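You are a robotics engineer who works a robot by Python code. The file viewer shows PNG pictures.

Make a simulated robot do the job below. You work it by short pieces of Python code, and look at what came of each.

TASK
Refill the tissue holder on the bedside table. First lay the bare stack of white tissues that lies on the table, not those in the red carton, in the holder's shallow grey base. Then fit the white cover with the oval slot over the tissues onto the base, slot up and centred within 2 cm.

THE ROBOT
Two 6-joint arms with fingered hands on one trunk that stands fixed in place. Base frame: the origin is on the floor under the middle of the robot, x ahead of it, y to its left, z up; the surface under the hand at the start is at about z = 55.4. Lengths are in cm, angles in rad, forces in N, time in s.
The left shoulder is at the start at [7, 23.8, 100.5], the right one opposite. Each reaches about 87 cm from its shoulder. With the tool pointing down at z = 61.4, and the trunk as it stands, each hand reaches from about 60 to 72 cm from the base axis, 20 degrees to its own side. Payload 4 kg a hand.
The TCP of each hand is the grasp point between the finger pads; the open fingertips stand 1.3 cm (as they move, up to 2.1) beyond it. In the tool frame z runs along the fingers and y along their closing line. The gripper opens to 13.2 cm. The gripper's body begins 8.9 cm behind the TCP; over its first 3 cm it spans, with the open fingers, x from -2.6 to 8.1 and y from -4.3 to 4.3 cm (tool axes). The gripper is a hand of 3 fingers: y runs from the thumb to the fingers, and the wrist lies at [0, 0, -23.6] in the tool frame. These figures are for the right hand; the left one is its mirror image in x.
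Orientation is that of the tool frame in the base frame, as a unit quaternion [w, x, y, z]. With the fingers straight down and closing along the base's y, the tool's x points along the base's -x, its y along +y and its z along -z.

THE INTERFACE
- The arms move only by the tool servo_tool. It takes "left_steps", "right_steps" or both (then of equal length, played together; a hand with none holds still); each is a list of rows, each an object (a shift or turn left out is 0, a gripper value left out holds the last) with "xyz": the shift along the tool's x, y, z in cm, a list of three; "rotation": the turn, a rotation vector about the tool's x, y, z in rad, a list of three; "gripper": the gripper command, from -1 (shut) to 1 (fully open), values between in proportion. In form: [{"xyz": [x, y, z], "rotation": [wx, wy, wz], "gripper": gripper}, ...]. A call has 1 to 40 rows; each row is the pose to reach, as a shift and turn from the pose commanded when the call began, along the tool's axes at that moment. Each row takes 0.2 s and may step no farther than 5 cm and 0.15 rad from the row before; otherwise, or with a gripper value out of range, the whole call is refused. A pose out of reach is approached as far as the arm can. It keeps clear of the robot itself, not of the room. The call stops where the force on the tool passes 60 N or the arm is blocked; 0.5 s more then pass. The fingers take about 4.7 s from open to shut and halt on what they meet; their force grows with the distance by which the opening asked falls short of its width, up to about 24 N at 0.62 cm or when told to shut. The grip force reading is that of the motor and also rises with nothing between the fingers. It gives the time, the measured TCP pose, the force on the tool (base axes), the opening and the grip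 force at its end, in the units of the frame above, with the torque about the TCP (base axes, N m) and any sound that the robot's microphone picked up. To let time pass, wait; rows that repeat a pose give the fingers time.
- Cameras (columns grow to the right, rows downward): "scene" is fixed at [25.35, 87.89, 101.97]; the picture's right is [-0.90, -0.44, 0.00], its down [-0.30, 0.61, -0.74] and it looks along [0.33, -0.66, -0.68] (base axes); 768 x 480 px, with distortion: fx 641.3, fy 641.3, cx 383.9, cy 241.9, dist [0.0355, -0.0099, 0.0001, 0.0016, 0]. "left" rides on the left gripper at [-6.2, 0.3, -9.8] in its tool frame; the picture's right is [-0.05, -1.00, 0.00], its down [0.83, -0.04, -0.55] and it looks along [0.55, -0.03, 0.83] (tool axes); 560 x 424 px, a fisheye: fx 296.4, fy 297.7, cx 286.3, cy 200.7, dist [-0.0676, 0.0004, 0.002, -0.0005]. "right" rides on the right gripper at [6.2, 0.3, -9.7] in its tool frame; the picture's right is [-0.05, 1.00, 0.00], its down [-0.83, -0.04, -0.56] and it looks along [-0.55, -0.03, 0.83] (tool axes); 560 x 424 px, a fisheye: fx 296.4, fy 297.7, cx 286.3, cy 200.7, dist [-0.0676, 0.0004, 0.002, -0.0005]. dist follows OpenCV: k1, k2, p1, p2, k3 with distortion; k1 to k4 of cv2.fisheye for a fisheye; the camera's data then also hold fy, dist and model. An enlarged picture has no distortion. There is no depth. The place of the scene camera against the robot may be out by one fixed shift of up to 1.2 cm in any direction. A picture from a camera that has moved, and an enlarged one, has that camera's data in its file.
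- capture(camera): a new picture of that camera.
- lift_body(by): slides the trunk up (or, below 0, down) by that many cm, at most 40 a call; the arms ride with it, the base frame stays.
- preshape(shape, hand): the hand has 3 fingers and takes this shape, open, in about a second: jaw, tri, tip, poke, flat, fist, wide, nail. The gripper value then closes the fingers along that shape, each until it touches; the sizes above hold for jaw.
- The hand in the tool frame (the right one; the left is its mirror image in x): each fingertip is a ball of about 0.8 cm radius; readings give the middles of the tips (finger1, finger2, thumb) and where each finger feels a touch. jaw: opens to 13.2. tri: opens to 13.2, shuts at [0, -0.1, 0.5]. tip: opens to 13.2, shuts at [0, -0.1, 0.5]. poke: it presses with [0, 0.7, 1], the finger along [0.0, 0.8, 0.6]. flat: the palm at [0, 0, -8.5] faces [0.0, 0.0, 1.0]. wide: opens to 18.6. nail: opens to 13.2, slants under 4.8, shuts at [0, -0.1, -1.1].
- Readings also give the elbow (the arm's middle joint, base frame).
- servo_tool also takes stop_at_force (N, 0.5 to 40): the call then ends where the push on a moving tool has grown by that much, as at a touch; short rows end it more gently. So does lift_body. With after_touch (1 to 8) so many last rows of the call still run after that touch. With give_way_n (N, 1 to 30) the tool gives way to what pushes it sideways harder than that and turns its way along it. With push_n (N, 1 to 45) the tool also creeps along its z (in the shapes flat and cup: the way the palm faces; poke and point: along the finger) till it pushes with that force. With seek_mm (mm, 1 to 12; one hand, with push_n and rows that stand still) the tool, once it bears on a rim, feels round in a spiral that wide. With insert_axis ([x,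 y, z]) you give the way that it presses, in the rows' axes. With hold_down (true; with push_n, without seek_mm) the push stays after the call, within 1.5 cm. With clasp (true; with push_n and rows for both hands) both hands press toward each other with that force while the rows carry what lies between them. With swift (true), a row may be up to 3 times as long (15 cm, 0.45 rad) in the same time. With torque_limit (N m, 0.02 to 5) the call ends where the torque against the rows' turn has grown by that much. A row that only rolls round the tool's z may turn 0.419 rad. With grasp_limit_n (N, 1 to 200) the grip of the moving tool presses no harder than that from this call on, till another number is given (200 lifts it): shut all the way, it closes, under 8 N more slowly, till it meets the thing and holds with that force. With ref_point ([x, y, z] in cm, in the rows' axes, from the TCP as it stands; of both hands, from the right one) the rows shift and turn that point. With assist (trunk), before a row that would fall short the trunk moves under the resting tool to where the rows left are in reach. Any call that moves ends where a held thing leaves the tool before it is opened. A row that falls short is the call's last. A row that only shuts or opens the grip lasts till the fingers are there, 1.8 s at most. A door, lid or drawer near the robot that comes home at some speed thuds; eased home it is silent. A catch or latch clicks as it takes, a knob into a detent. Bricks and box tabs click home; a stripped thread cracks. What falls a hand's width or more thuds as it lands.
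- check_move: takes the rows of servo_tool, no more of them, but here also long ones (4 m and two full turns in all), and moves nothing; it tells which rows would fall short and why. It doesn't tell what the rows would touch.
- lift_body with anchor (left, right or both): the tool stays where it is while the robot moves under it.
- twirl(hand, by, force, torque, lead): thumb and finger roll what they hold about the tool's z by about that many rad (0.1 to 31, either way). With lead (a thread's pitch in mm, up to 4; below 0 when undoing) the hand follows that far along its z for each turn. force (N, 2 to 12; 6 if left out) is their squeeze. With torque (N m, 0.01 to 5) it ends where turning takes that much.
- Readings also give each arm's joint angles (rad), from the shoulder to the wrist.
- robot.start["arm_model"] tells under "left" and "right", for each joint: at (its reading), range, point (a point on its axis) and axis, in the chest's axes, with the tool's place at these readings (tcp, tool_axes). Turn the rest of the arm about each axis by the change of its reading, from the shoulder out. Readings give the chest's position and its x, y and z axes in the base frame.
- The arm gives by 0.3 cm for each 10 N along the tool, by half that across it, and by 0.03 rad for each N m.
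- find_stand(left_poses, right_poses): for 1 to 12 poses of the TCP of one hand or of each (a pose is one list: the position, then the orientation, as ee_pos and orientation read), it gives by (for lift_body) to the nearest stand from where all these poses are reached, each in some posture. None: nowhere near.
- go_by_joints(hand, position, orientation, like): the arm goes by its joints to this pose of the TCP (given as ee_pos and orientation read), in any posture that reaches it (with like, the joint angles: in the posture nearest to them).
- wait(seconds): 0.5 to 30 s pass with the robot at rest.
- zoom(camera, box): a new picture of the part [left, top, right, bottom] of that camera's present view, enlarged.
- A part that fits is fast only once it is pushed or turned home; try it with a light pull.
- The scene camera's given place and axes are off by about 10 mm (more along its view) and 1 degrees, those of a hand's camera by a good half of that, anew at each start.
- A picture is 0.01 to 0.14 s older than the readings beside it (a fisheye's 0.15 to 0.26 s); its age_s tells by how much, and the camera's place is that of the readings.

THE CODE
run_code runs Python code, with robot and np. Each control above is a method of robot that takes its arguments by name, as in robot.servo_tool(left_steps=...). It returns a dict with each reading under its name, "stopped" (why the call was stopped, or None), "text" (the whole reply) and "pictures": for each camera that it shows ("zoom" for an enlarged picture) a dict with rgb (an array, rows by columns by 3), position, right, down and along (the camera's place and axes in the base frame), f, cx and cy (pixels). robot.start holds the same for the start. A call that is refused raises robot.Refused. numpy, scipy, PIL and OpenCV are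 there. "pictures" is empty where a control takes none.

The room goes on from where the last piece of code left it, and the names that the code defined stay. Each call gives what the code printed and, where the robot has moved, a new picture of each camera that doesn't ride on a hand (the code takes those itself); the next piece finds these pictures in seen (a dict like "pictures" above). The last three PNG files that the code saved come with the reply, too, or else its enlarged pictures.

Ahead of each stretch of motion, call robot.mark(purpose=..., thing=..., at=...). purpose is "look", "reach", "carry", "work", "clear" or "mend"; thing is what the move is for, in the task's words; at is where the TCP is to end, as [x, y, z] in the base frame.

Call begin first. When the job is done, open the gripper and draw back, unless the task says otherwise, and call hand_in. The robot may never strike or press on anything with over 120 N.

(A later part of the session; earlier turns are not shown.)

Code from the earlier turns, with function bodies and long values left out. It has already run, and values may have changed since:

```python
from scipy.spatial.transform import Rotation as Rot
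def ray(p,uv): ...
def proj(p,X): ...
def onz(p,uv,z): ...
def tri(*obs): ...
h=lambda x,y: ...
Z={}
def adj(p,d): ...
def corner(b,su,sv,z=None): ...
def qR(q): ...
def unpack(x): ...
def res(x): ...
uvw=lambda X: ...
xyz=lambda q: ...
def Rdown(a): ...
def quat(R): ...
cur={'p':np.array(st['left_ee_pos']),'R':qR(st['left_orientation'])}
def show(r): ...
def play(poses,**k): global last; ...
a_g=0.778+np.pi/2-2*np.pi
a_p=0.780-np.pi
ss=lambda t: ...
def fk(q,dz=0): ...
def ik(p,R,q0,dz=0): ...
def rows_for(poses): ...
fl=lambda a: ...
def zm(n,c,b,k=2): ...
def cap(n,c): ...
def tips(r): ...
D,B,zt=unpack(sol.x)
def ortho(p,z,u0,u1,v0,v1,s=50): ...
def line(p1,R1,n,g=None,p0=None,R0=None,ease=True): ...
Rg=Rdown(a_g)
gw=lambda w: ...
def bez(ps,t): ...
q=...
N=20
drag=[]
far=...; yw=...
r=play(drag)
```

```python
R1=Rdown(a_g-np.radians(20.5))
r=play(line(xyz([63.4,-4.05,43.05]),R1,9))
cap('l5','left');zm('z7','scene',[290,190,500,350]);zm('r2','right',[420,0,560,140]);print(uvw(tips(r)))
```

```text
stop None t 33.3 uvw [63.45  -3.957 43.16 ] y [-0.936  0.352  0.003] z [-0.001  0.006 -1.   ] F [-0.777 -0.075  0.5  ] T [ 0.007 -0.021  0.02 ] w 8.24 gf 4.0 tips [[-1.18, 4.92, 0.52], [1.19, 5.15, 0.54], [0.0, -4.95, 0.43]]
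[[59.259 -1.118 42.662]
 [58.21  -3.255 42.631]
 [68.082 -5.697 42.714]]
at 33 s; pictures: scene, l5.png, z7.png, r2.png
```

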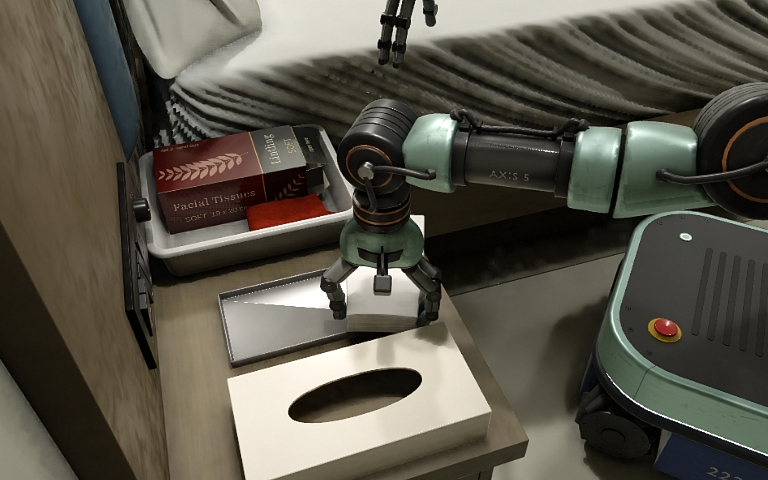

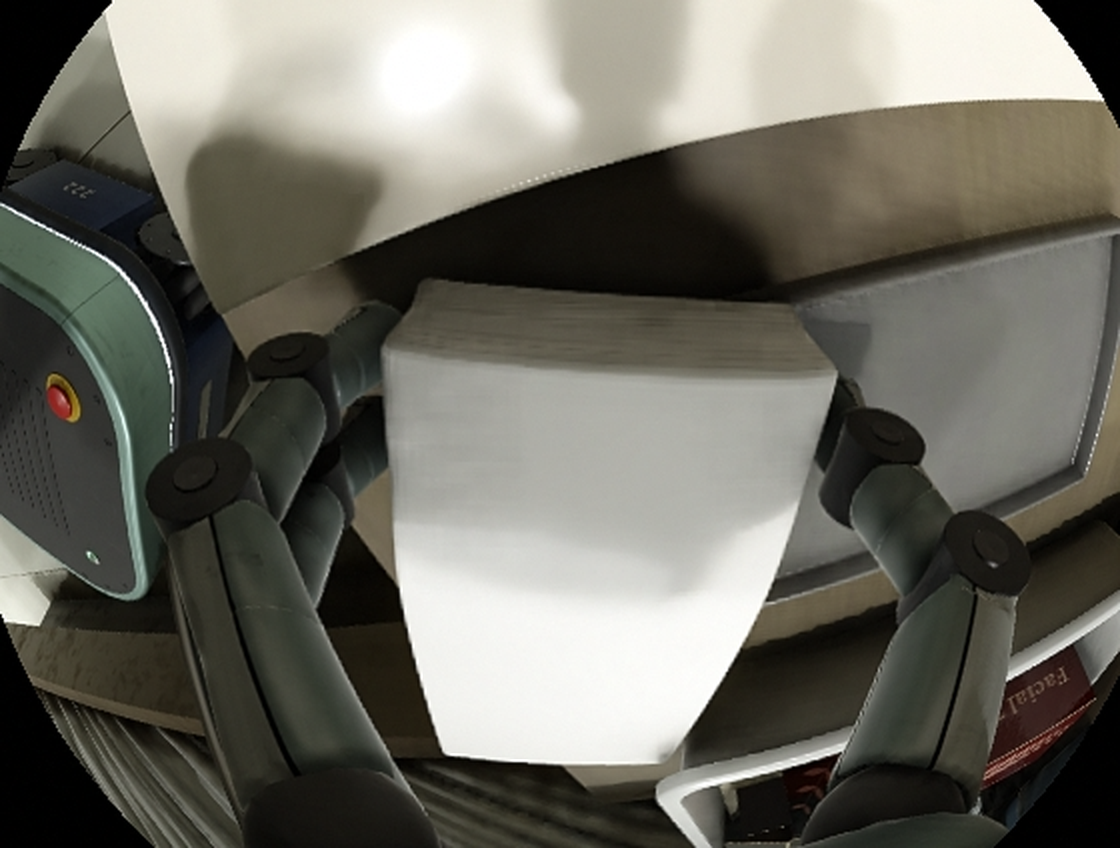

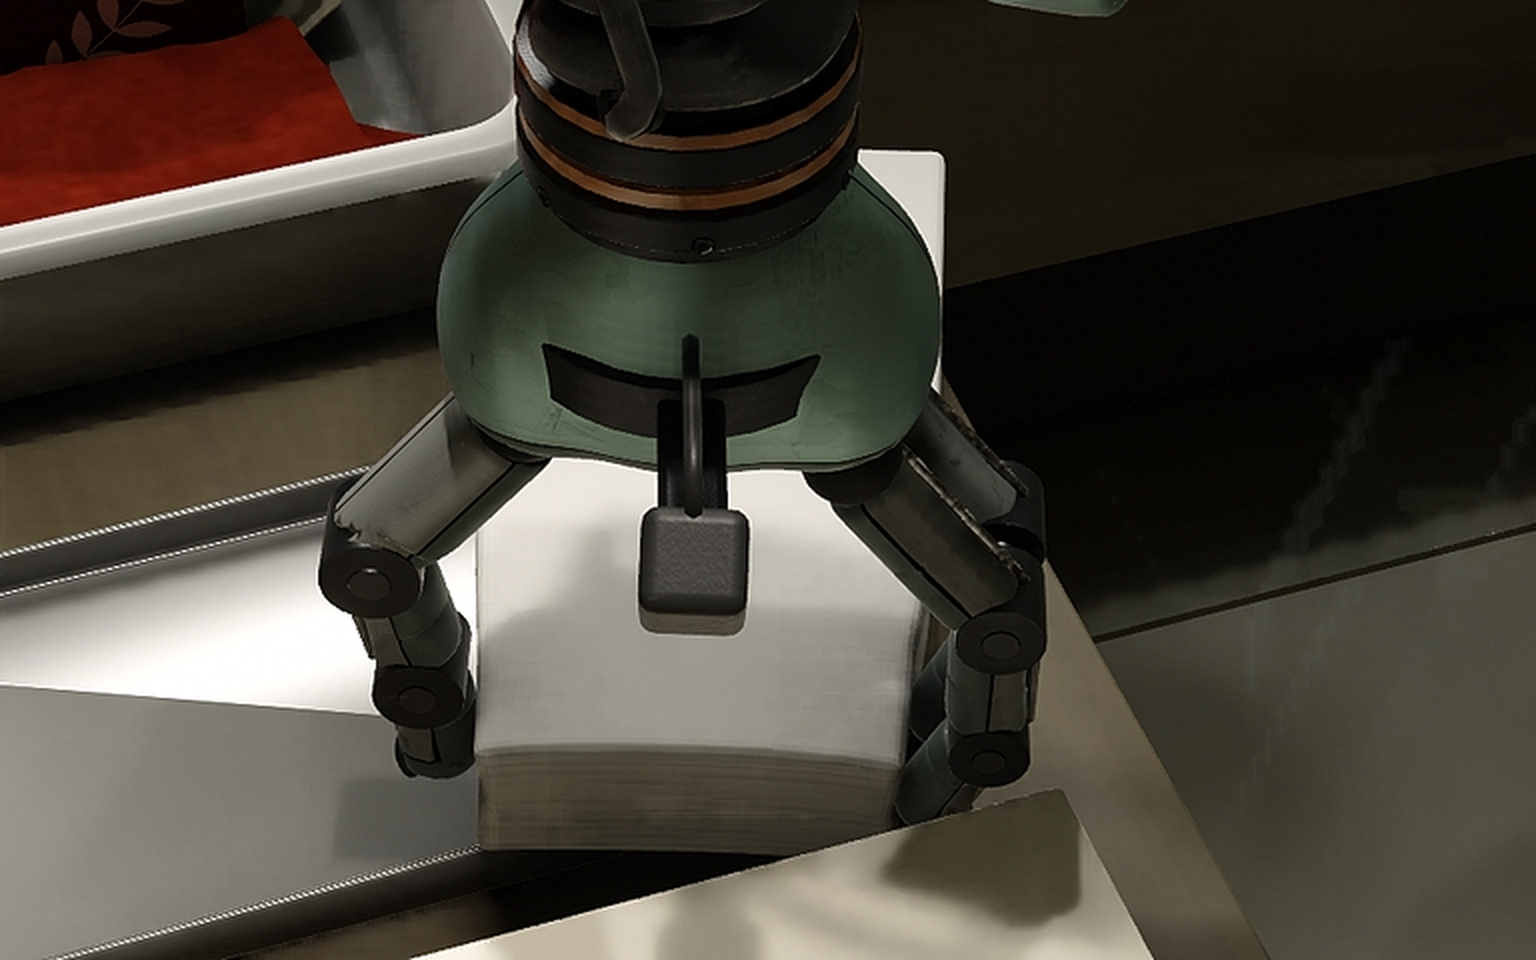

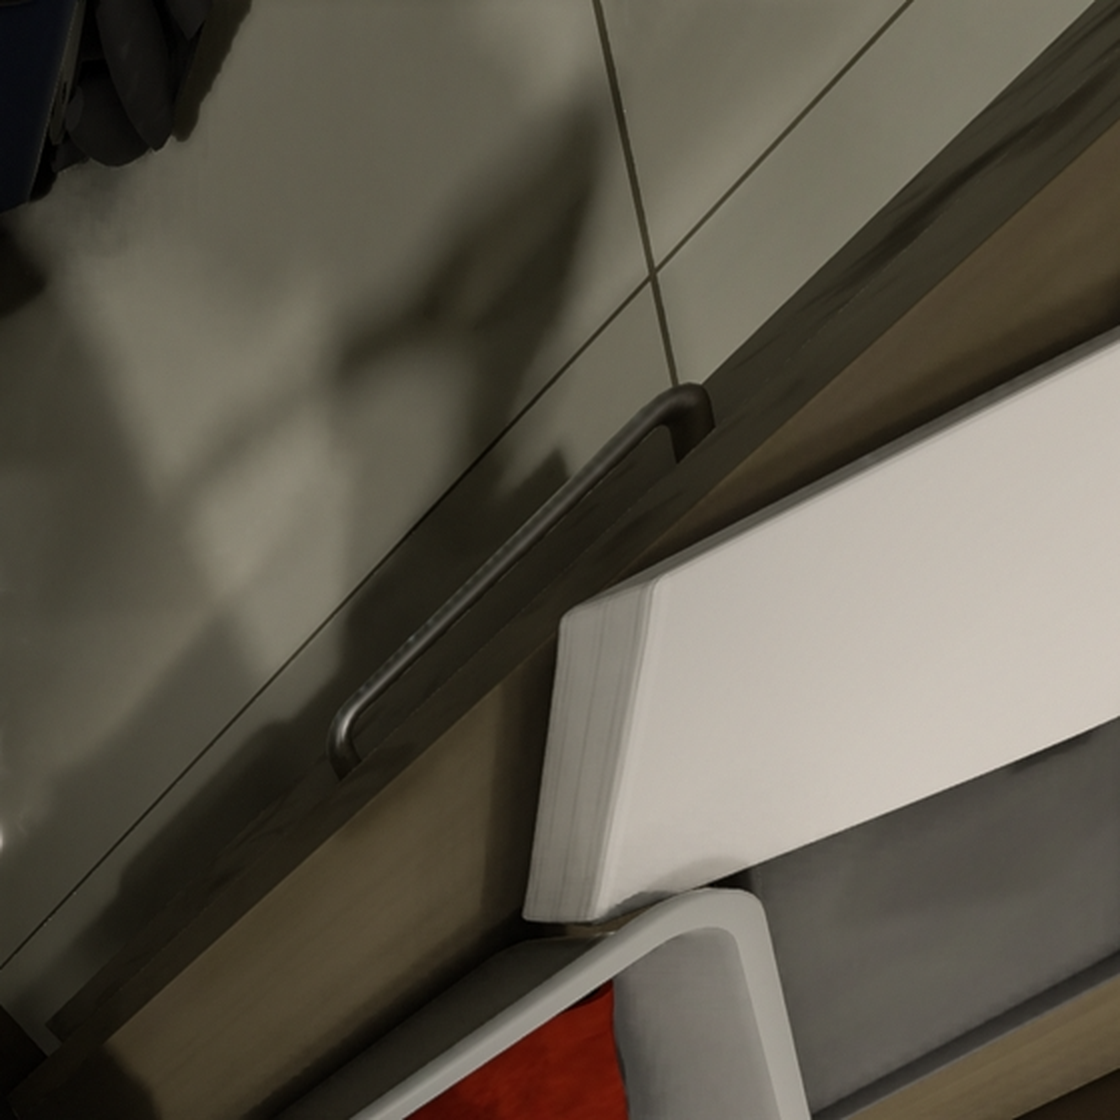

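```python
A={n:adj(Z[n],D[n[0]]) for n in Z}
cs=np.array([uvw(onz(A['l5'],h(*q),44.1)) for q in[(838,372),(384,346),(442,756),(668,763)]]);print(cs,cs.mean(0))
print([uvw(onz(A['z7'],h(*q),44.1)).round(2) for q in[(476,750),(905,768),(945,152)]],[uvw(onz(A['r2'],h(*q),44.1)).round(2) for q in[(657,577),(590,922)]])
c=cs.mean(0);ax=(cs[0]+cs[1]-cs[2]-cs[3]);yw=-np.arctan2(ax[0],ax[1]);print(np.degrees(yw))
assert abs(c[0]-60.8)<0.8 and abs(c[1]+11)<0.8
mid=xyz([c[0]-0.03,c[1]-0.1,43.1]);R2=Rdown(a_g+yw)
robot.mark(purpose='reach',thing='stack of white tissues',at=fl(mid))
r=play([(cur['p'],cur['R'],gw(11.0))]+line(mid,R2,9))
cap('l5','left');zm('z7','scene',[290,190,500,350]);print(uvw(tips(r)))
```

```text
[[ 68.021  -3.931  44.1  ]
 [ 60.025  -0.832  44.1  ]
 [ 52.22  -18.332  44.1  ]
 [ 61.182 -21.746  44.1  ]] [ 60.362 -11.21   44.1  ]
[array([67.93, -4.18, 44.1 ]), array([60.11, -1.03, 44.1 ]), array([ 52.51, -18.16,  44.1 ])] [array([ 52.45, -18.24,  44.1 ]), array([ 60.89, -21.86,  44.1 ])]
-22.52189453182699
stop None t 36.5 uvw [ 60.448 -11.186  43.1  ] y [-0.924  0.383 -0.003] z [ 0.005  0.005 -1.   ] F [0.634 0.498 0.2  ] T [ 0.021 -0.035  0.01 ] w 10.83 gf 0.1 tips [[-1.16, 6.35, 0.55], [1.18, 6.21, 0.47], [0.02, -6.36, 0.47]]
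[[ 55.029  -7.679  42.54 ]
 [ 54.262  -9.895  42.605]
 [ 66.318 -13.637  42.647]]
at 37 s; pictures: scene, l5.png, z7.png
```

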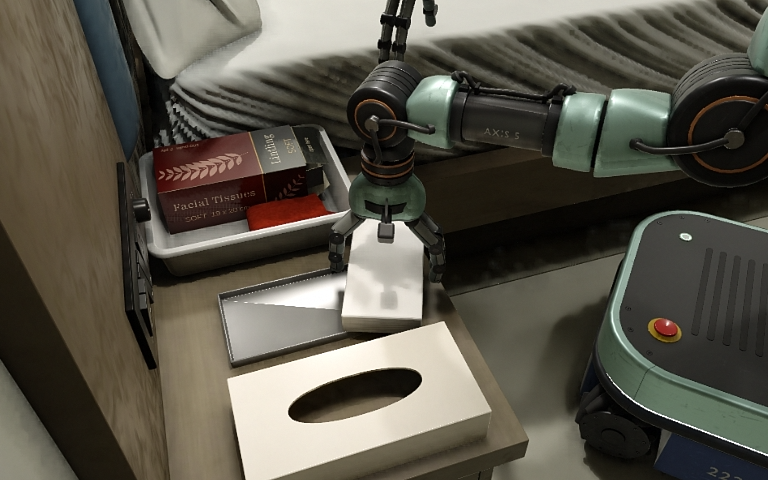

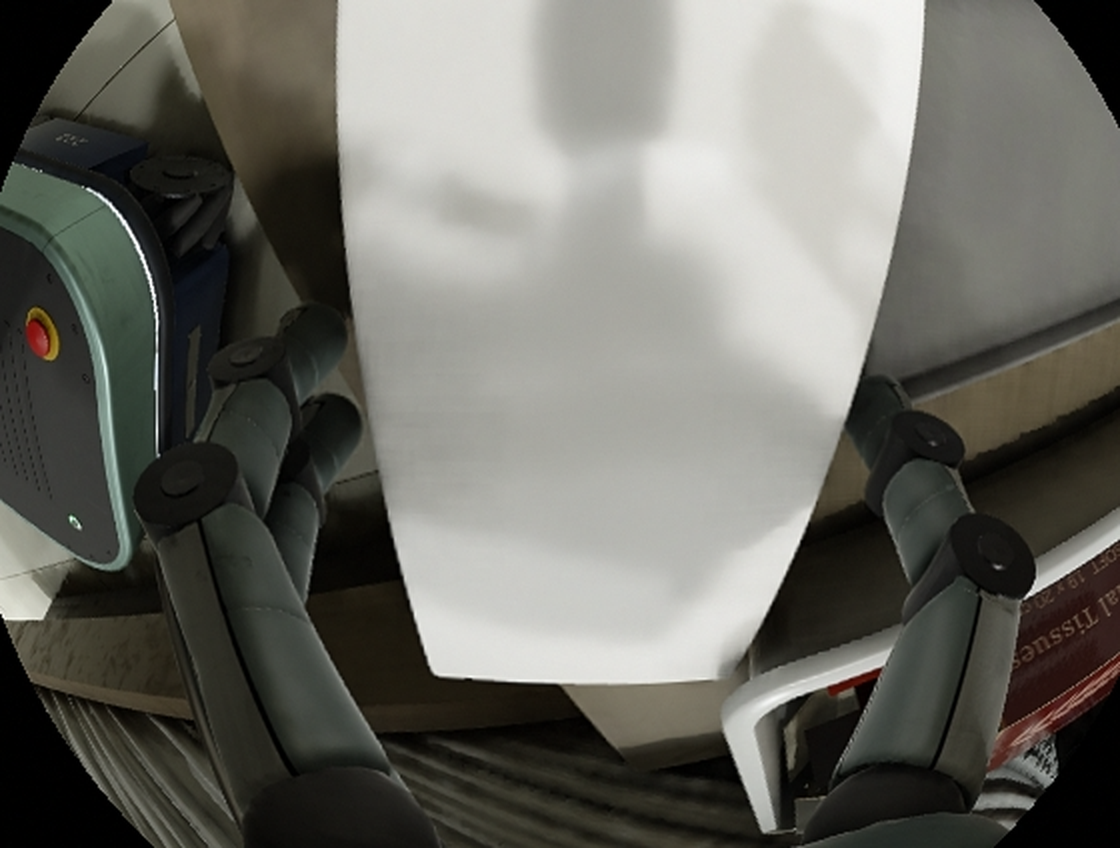

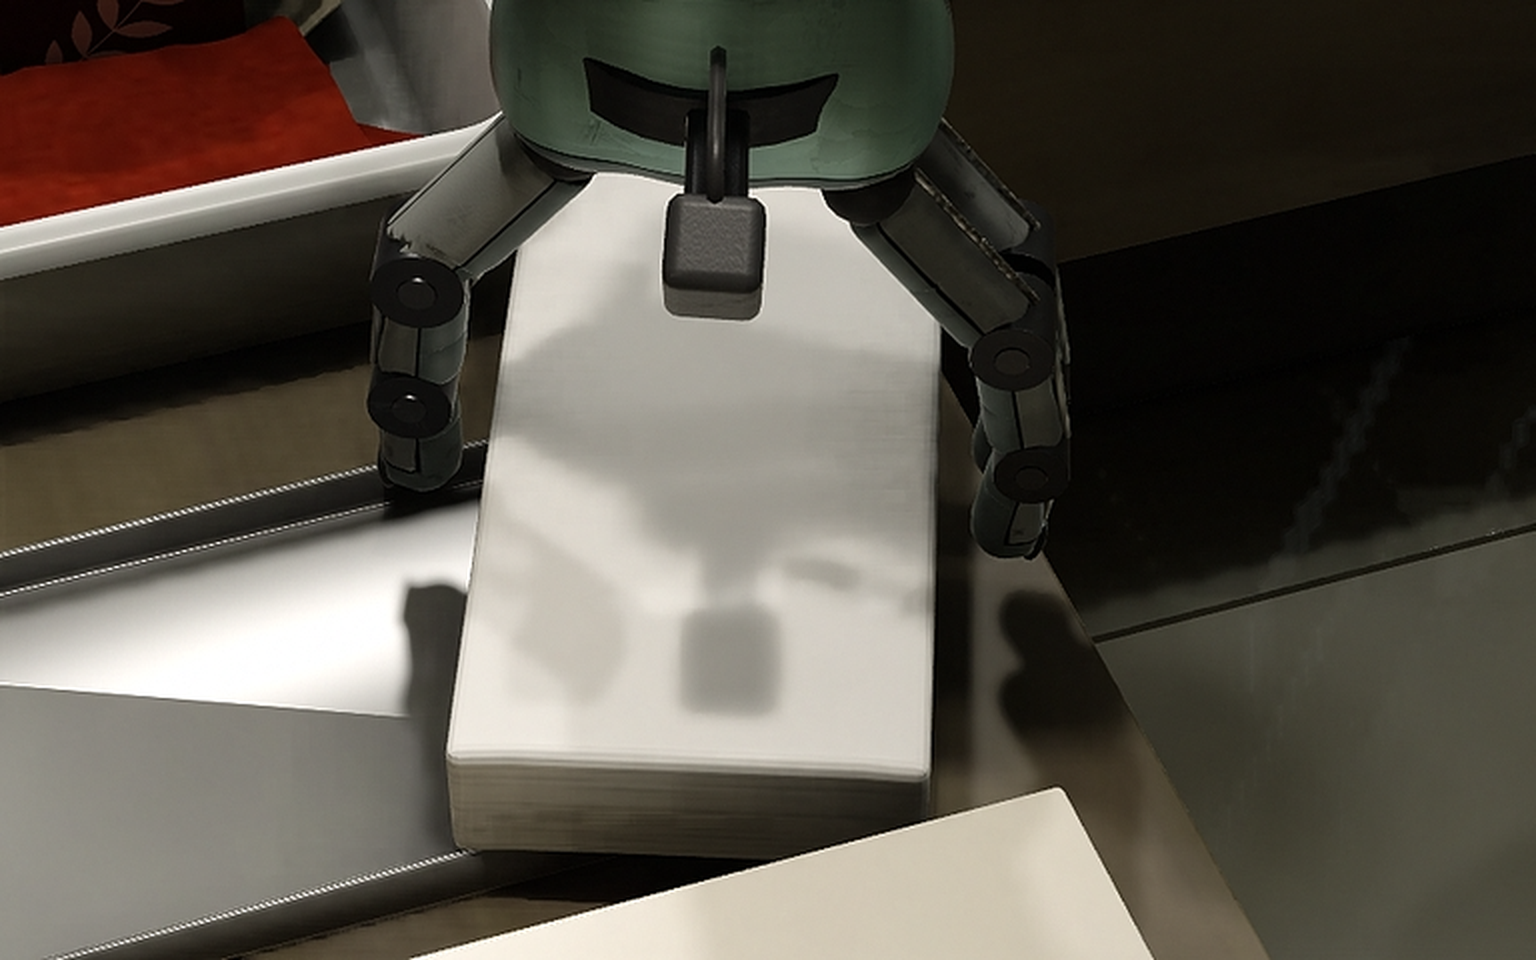

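```python
r=play([(cur['p'],cur['R'],gw(8.2))]*3,grasp_limit_n=6.5)
robot.mark(purpose='carry',thing='stack of white tissues',at=fl(xyz([70.13,-9.65,42.7])))
m0=uvw(cur['p'])
pp=[(xyz(m0+np.array(d)),R2,None) for d in[(0,0,.15),(-.05,.1,.4),(-.25,.45,.6),(-.5,.85,.75),(-.65,1.15,1.0),(-.7,1.2,1.5),(-.7,1.2,2.1),(-.7,1.2,2.6)]]
r=play(pp)
cap('l5','left');zm('z7','scene',[290,190,500,350]);zm('r2','right',[420,0,560,140]);print(uvw(tips(r)))
```

```text
stop None t 38.2 uvw [ 60.434 -11.157  43.11 ] y [-0.923  0.386 -0.003] z [ 0.005  0.005 -1.   ] F [-0.359  1.059  0.4  ] T [-0.043  0.028  0.   ] w 8.12 gf 2.6 tips [[-1.25, 4.77, 0.48], [1.2, 4.84, 0.56], [0.03, -5.43, 0.38]]
stop None t 40.3 uvw [ 59.686 -10.108  45.73 ] y [-0.924  0.383 -0.003] z [ 0.005  0.005 -1.   ] F [-0.563 -0.427 -0.8  ] T [ 0.014  0.028 -0.03 ] w 8.18 gf 1.5 tips [[-1.25, 4.77, 0.48], [1.2, 4.84, 0.56], [0.06, -5.61, 0.41]]
[[ 55.76   -7.124  45.245]
 [ 54.758  -9.36   45.149]
 [ 64.847 -12.309  45.335]]
at 40 s; pictures: scene, l5.png, z7.png, r2.png
```

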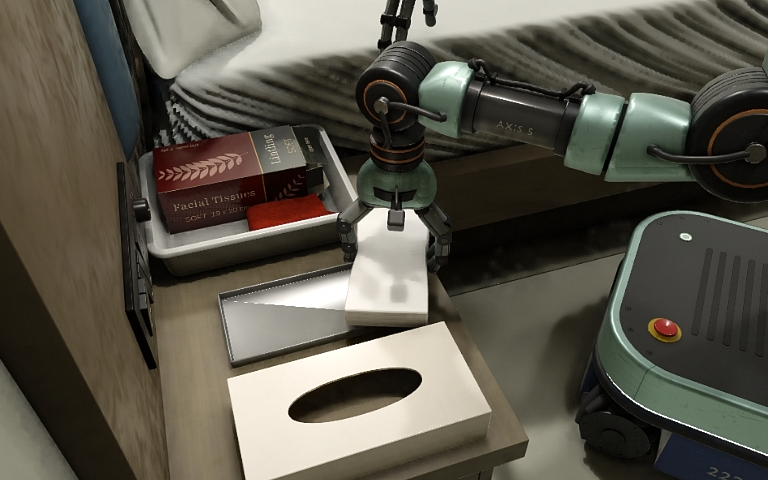

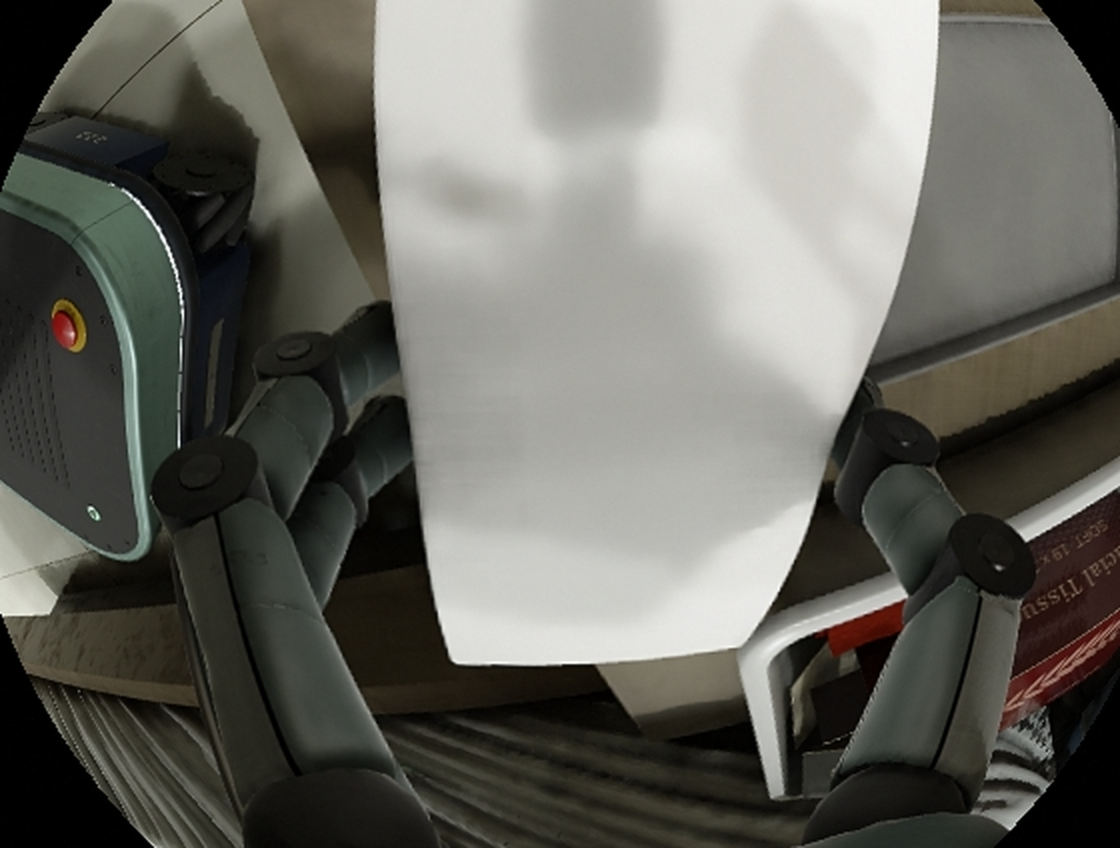

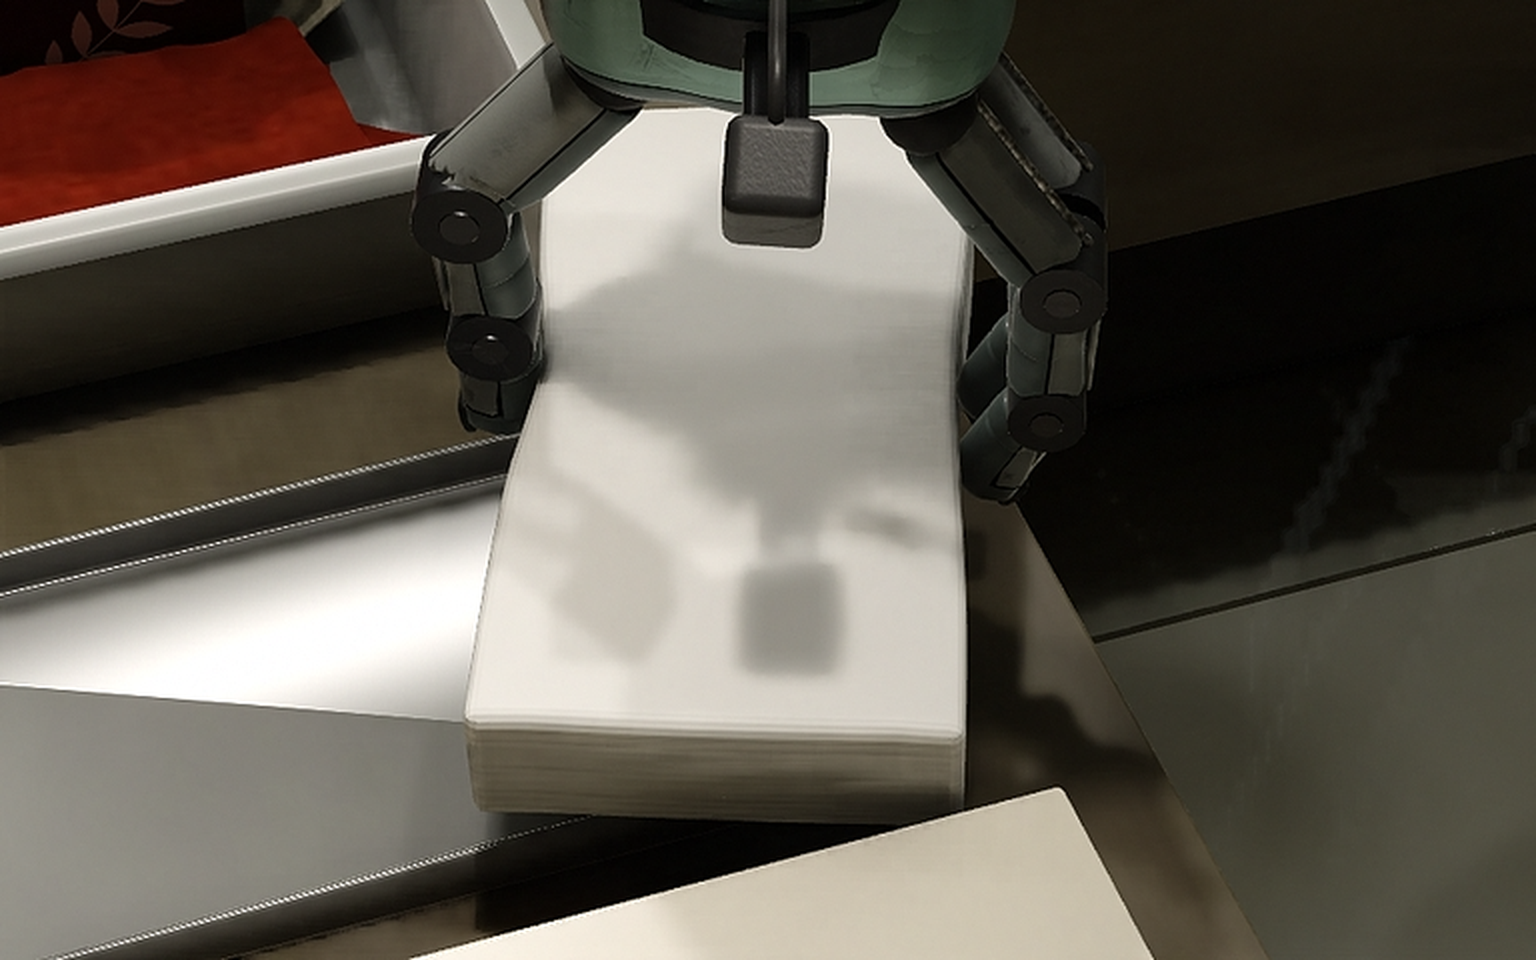

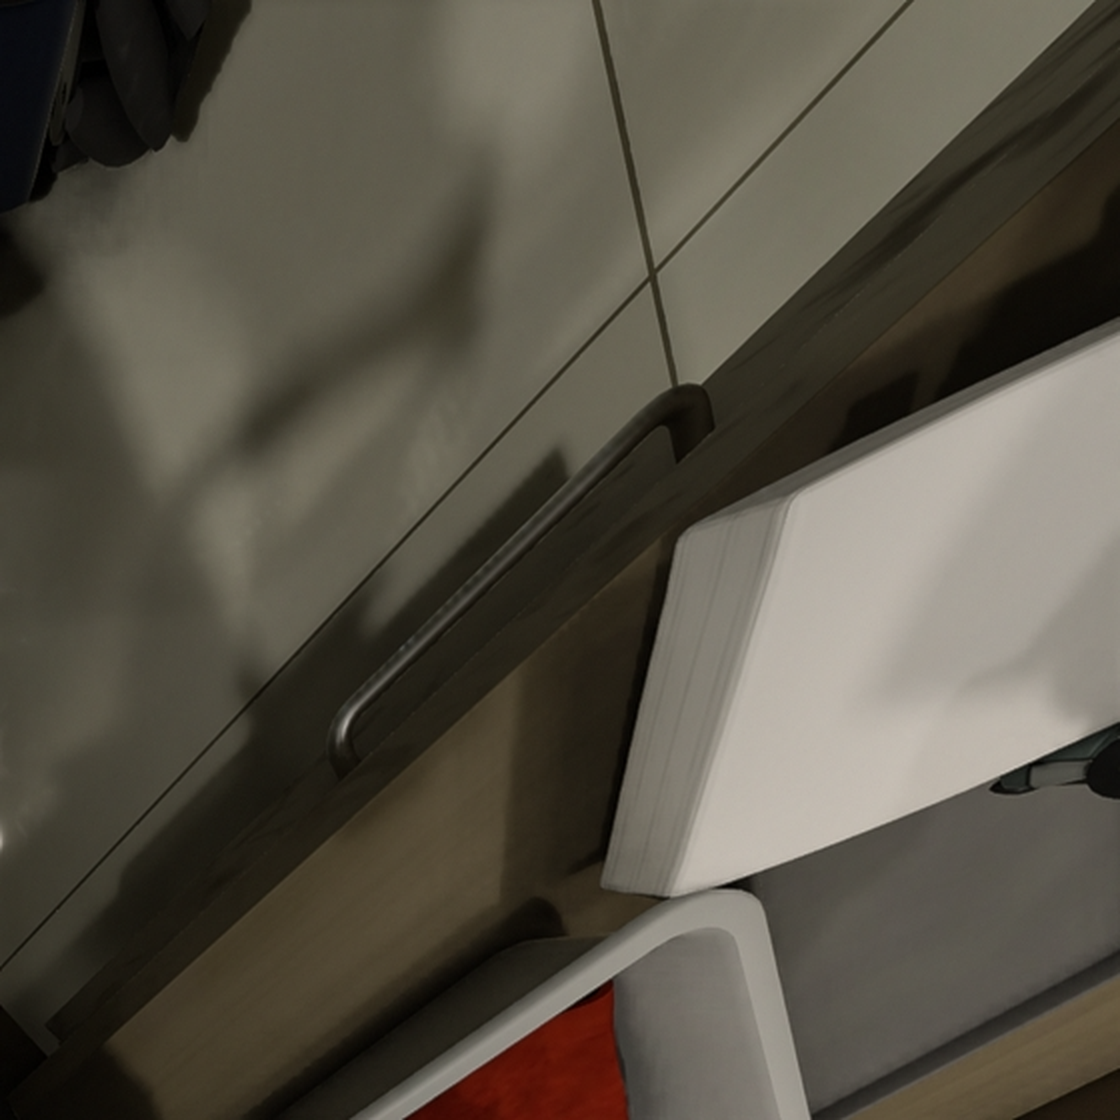

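```python
A={n:adj(Z[n],D[n[0]]) for n in Z}
for a,b in[((743,646),(672,896)),((450,664),(795,494))]:
    X,e=tri((A['l5'],h(*a)),(A['r2'],h(*b)));print(uvw(X),e)
for z in (45.5,46,46.5):print(z,[uvw(onz(A['z7'],h(*q),z)).round(2) for q in[(465,720),(965,738)]])
zm('l6','left',[310,270,430,390]);zm('l7','left',[150,0,500,100]);zm('z7','scene',[330,180,410,230]);
```

```text
[ 61.024 -20.768  45.501] [0.15, 0.15]
[ 52.228 -17.402  46.202] [0.01, 0.01]
45.5 [array([68.21, -3.79, 45.5 ]), array([59.23, -0.26, 45.5 ])]
46 [array([68.32, -3.37, 46.  ]), array([59.41,  0.14, 46.  ])]
46.5 [array([68.42, -2.94, 46.5 ]), array([59.59,  0.54, 46.5 ])]
at 40 s; pictures: l6.png, l7.png, z7.png
```

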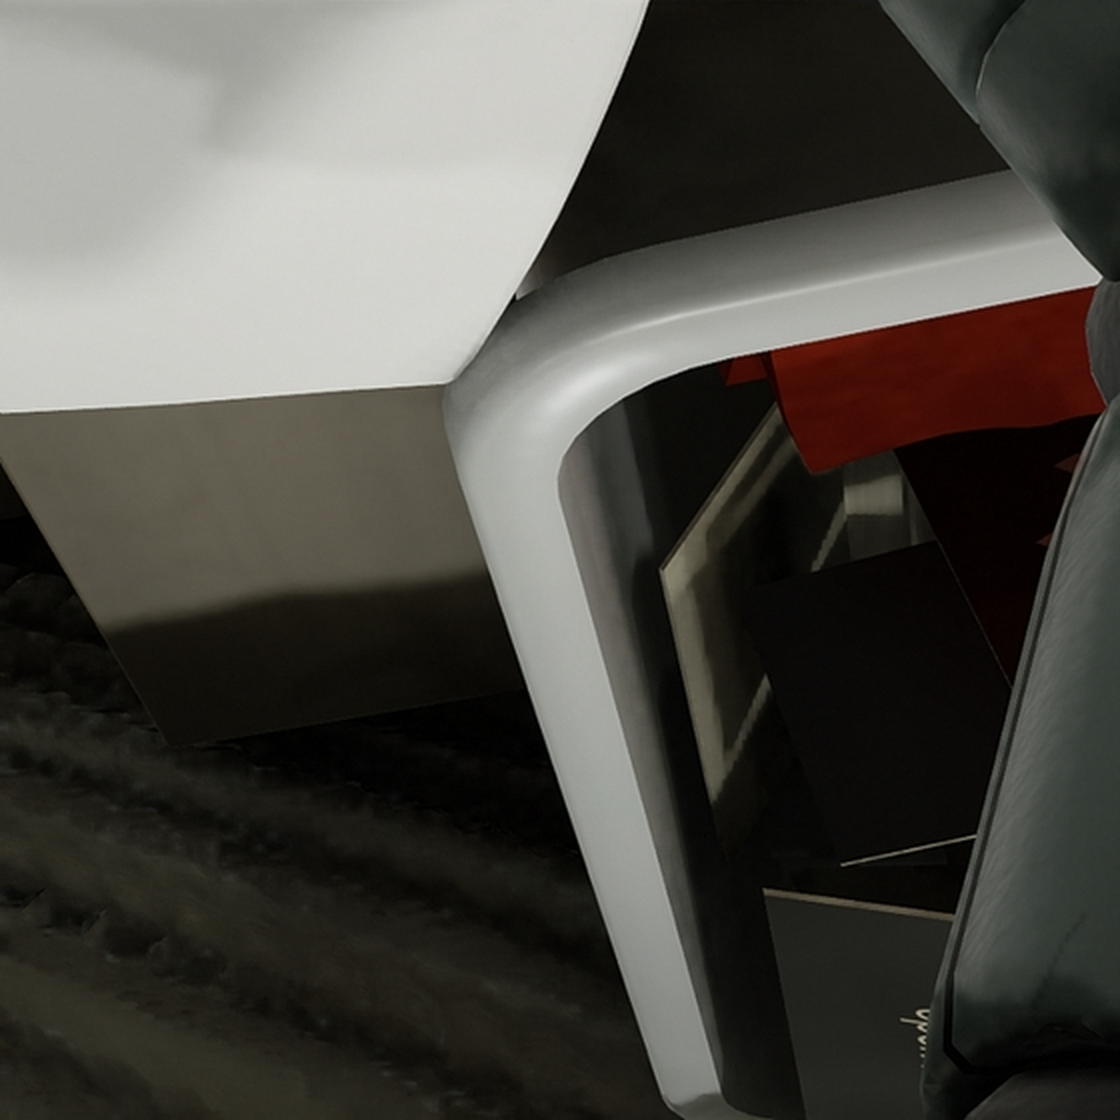

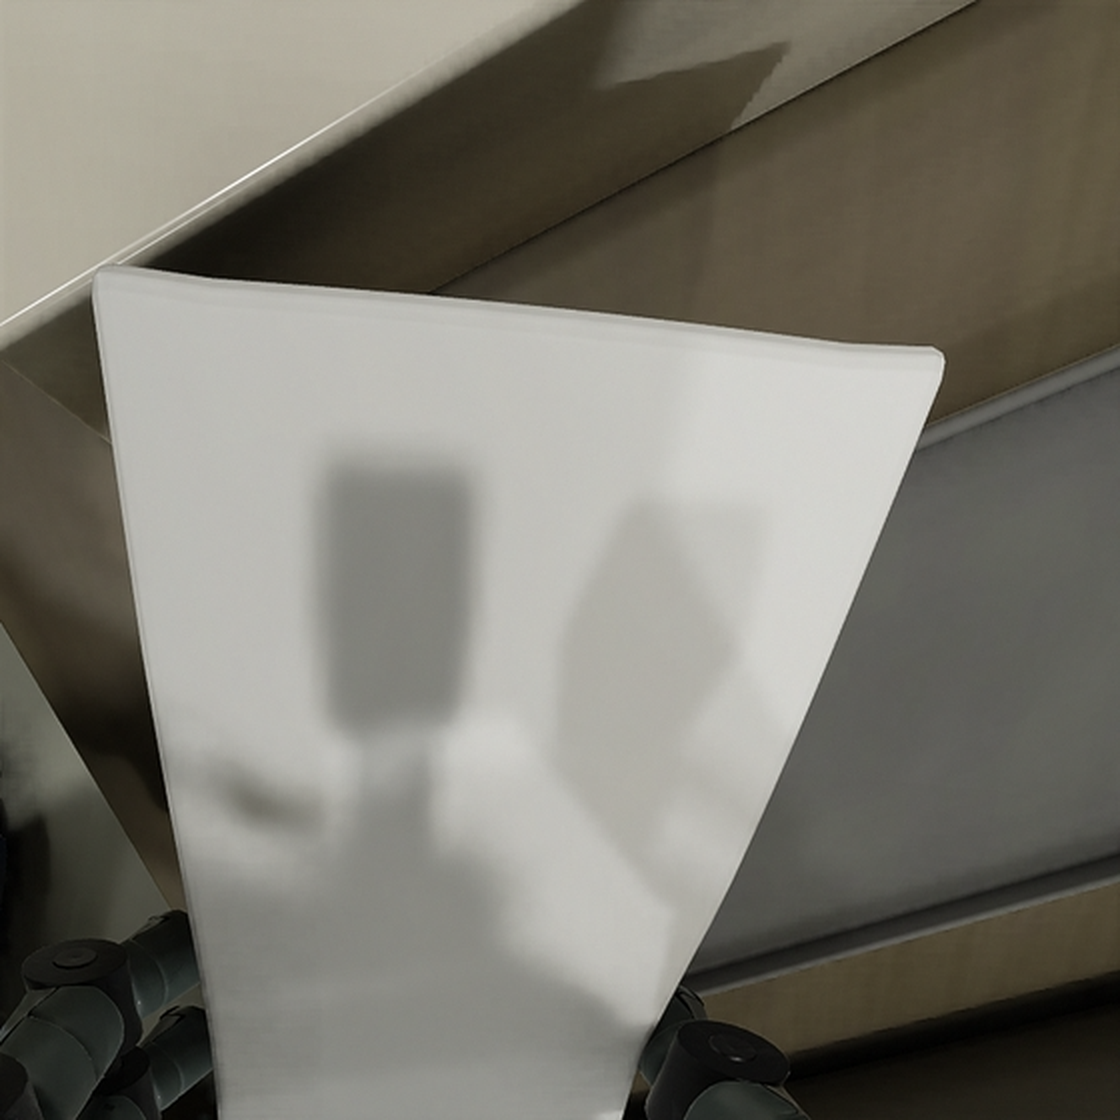

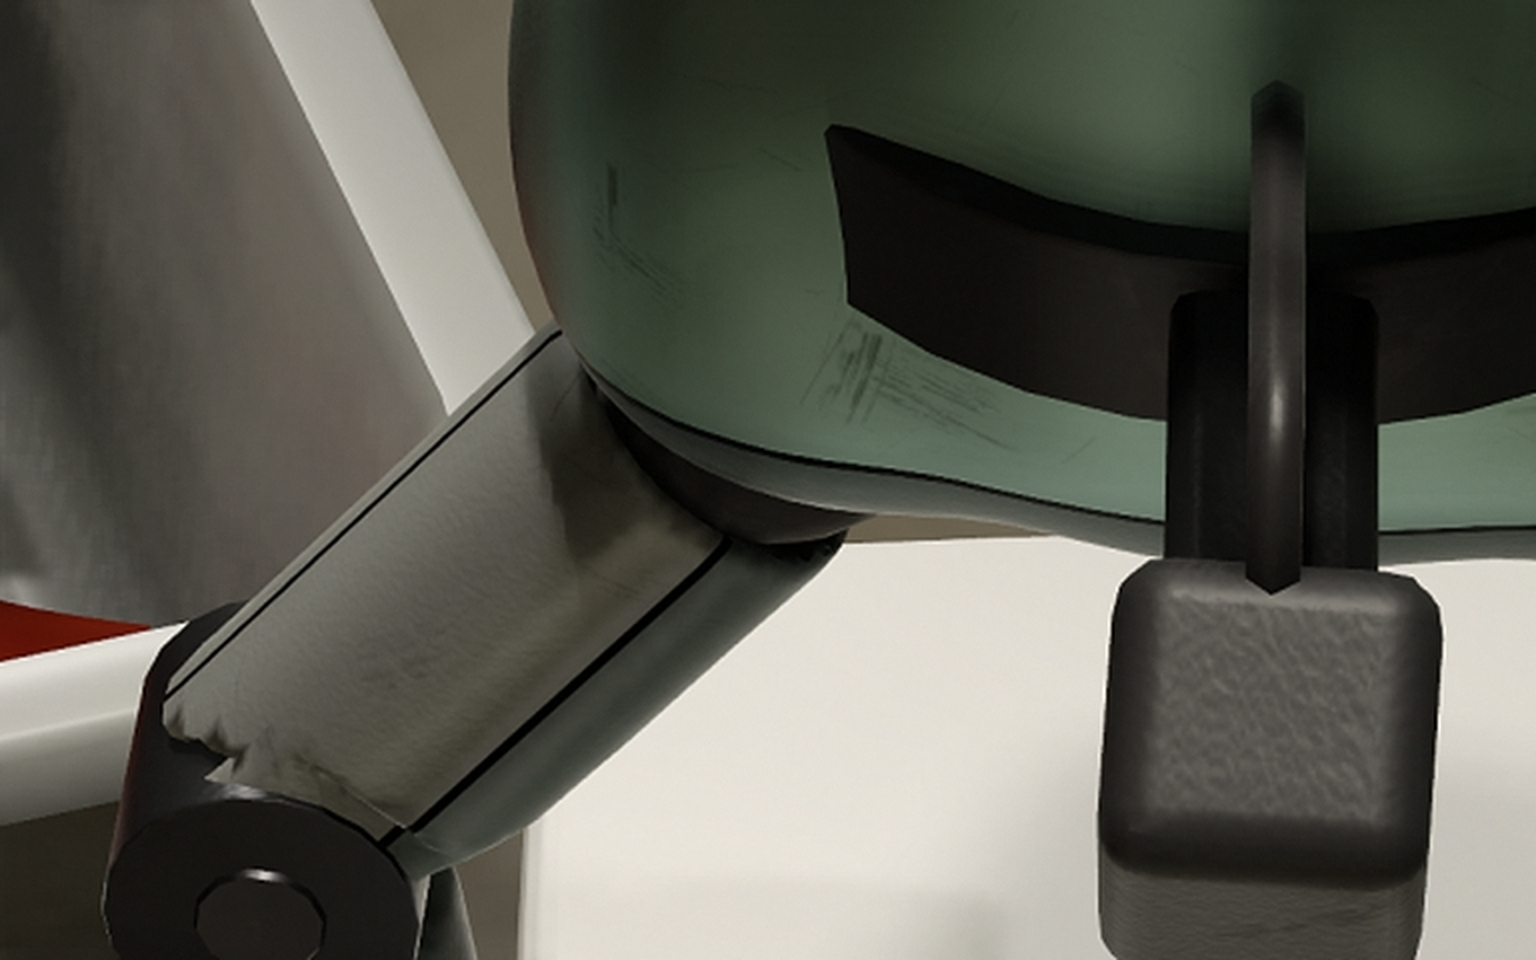

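```python
m0=uvw(cur['p'])
pp=[(xyz(m0+np.array(d)),R2,gw(7.85)) for d in[(-.25,.03,0),(-.6,.08,.05),(-.85,.12,.25),(-.95,.15,.8),(-.95,.15,1.6),(-.95,.15,2.5),(-.85,.2,3.3)]]
s0=uvw(pp[-1][0]);e0=np.array([70.13,-10.05,47.0]);N=22
for i in range(1,N+1):
    t=ss(i/N);p=s0+(e0-s0)*t
    p[2]=np.interp(i/N,[0,.1,.65,.85,1],[s0[2],49.6,49.6,48.4,47.0])
    pp.append((xyz(p),Rdown(a_g+yw+(a_p-a_g-yw)*t),None))
print(robot.check_move(left_steps=rows_for(pp))['text'])
r=play(pp)
cap('l5','left');zm('z7','scene',[200,230,440,380]);zm('l7','left',[70,0,500,330]);print(uvw(tips(r)))
```

```text
every row is in reach
left fingertips at the last pose, as now bent (base frame): [[59.3, 38.0, 46.6], [61.1, 39.7, 46.6], [53.0, 46.2, 46.7]]
stop None t 46.6 uvw [ 70.187 -10.143  46.98 ] y [-0.002 -1.    -0.003] z [-0.001  0.003 -1.   ] F [-0.427  0.422 -0.8  ] T [ 0.021 -0.021  0.01 ] w 7.95 gf 3.1 tips [[-1.24, 4.63, 0.49], [1.13, 4.62, 0.43], [-0.03, -5.53, 0.44]]
[[ 68.936 -14.769  46.479]
 [ 71.306 -14.764  46.537]
 [ 70.169  -4.612  46.554]]
at 47 s; pictures: scene, l5.png, z7.png, l7.png
```

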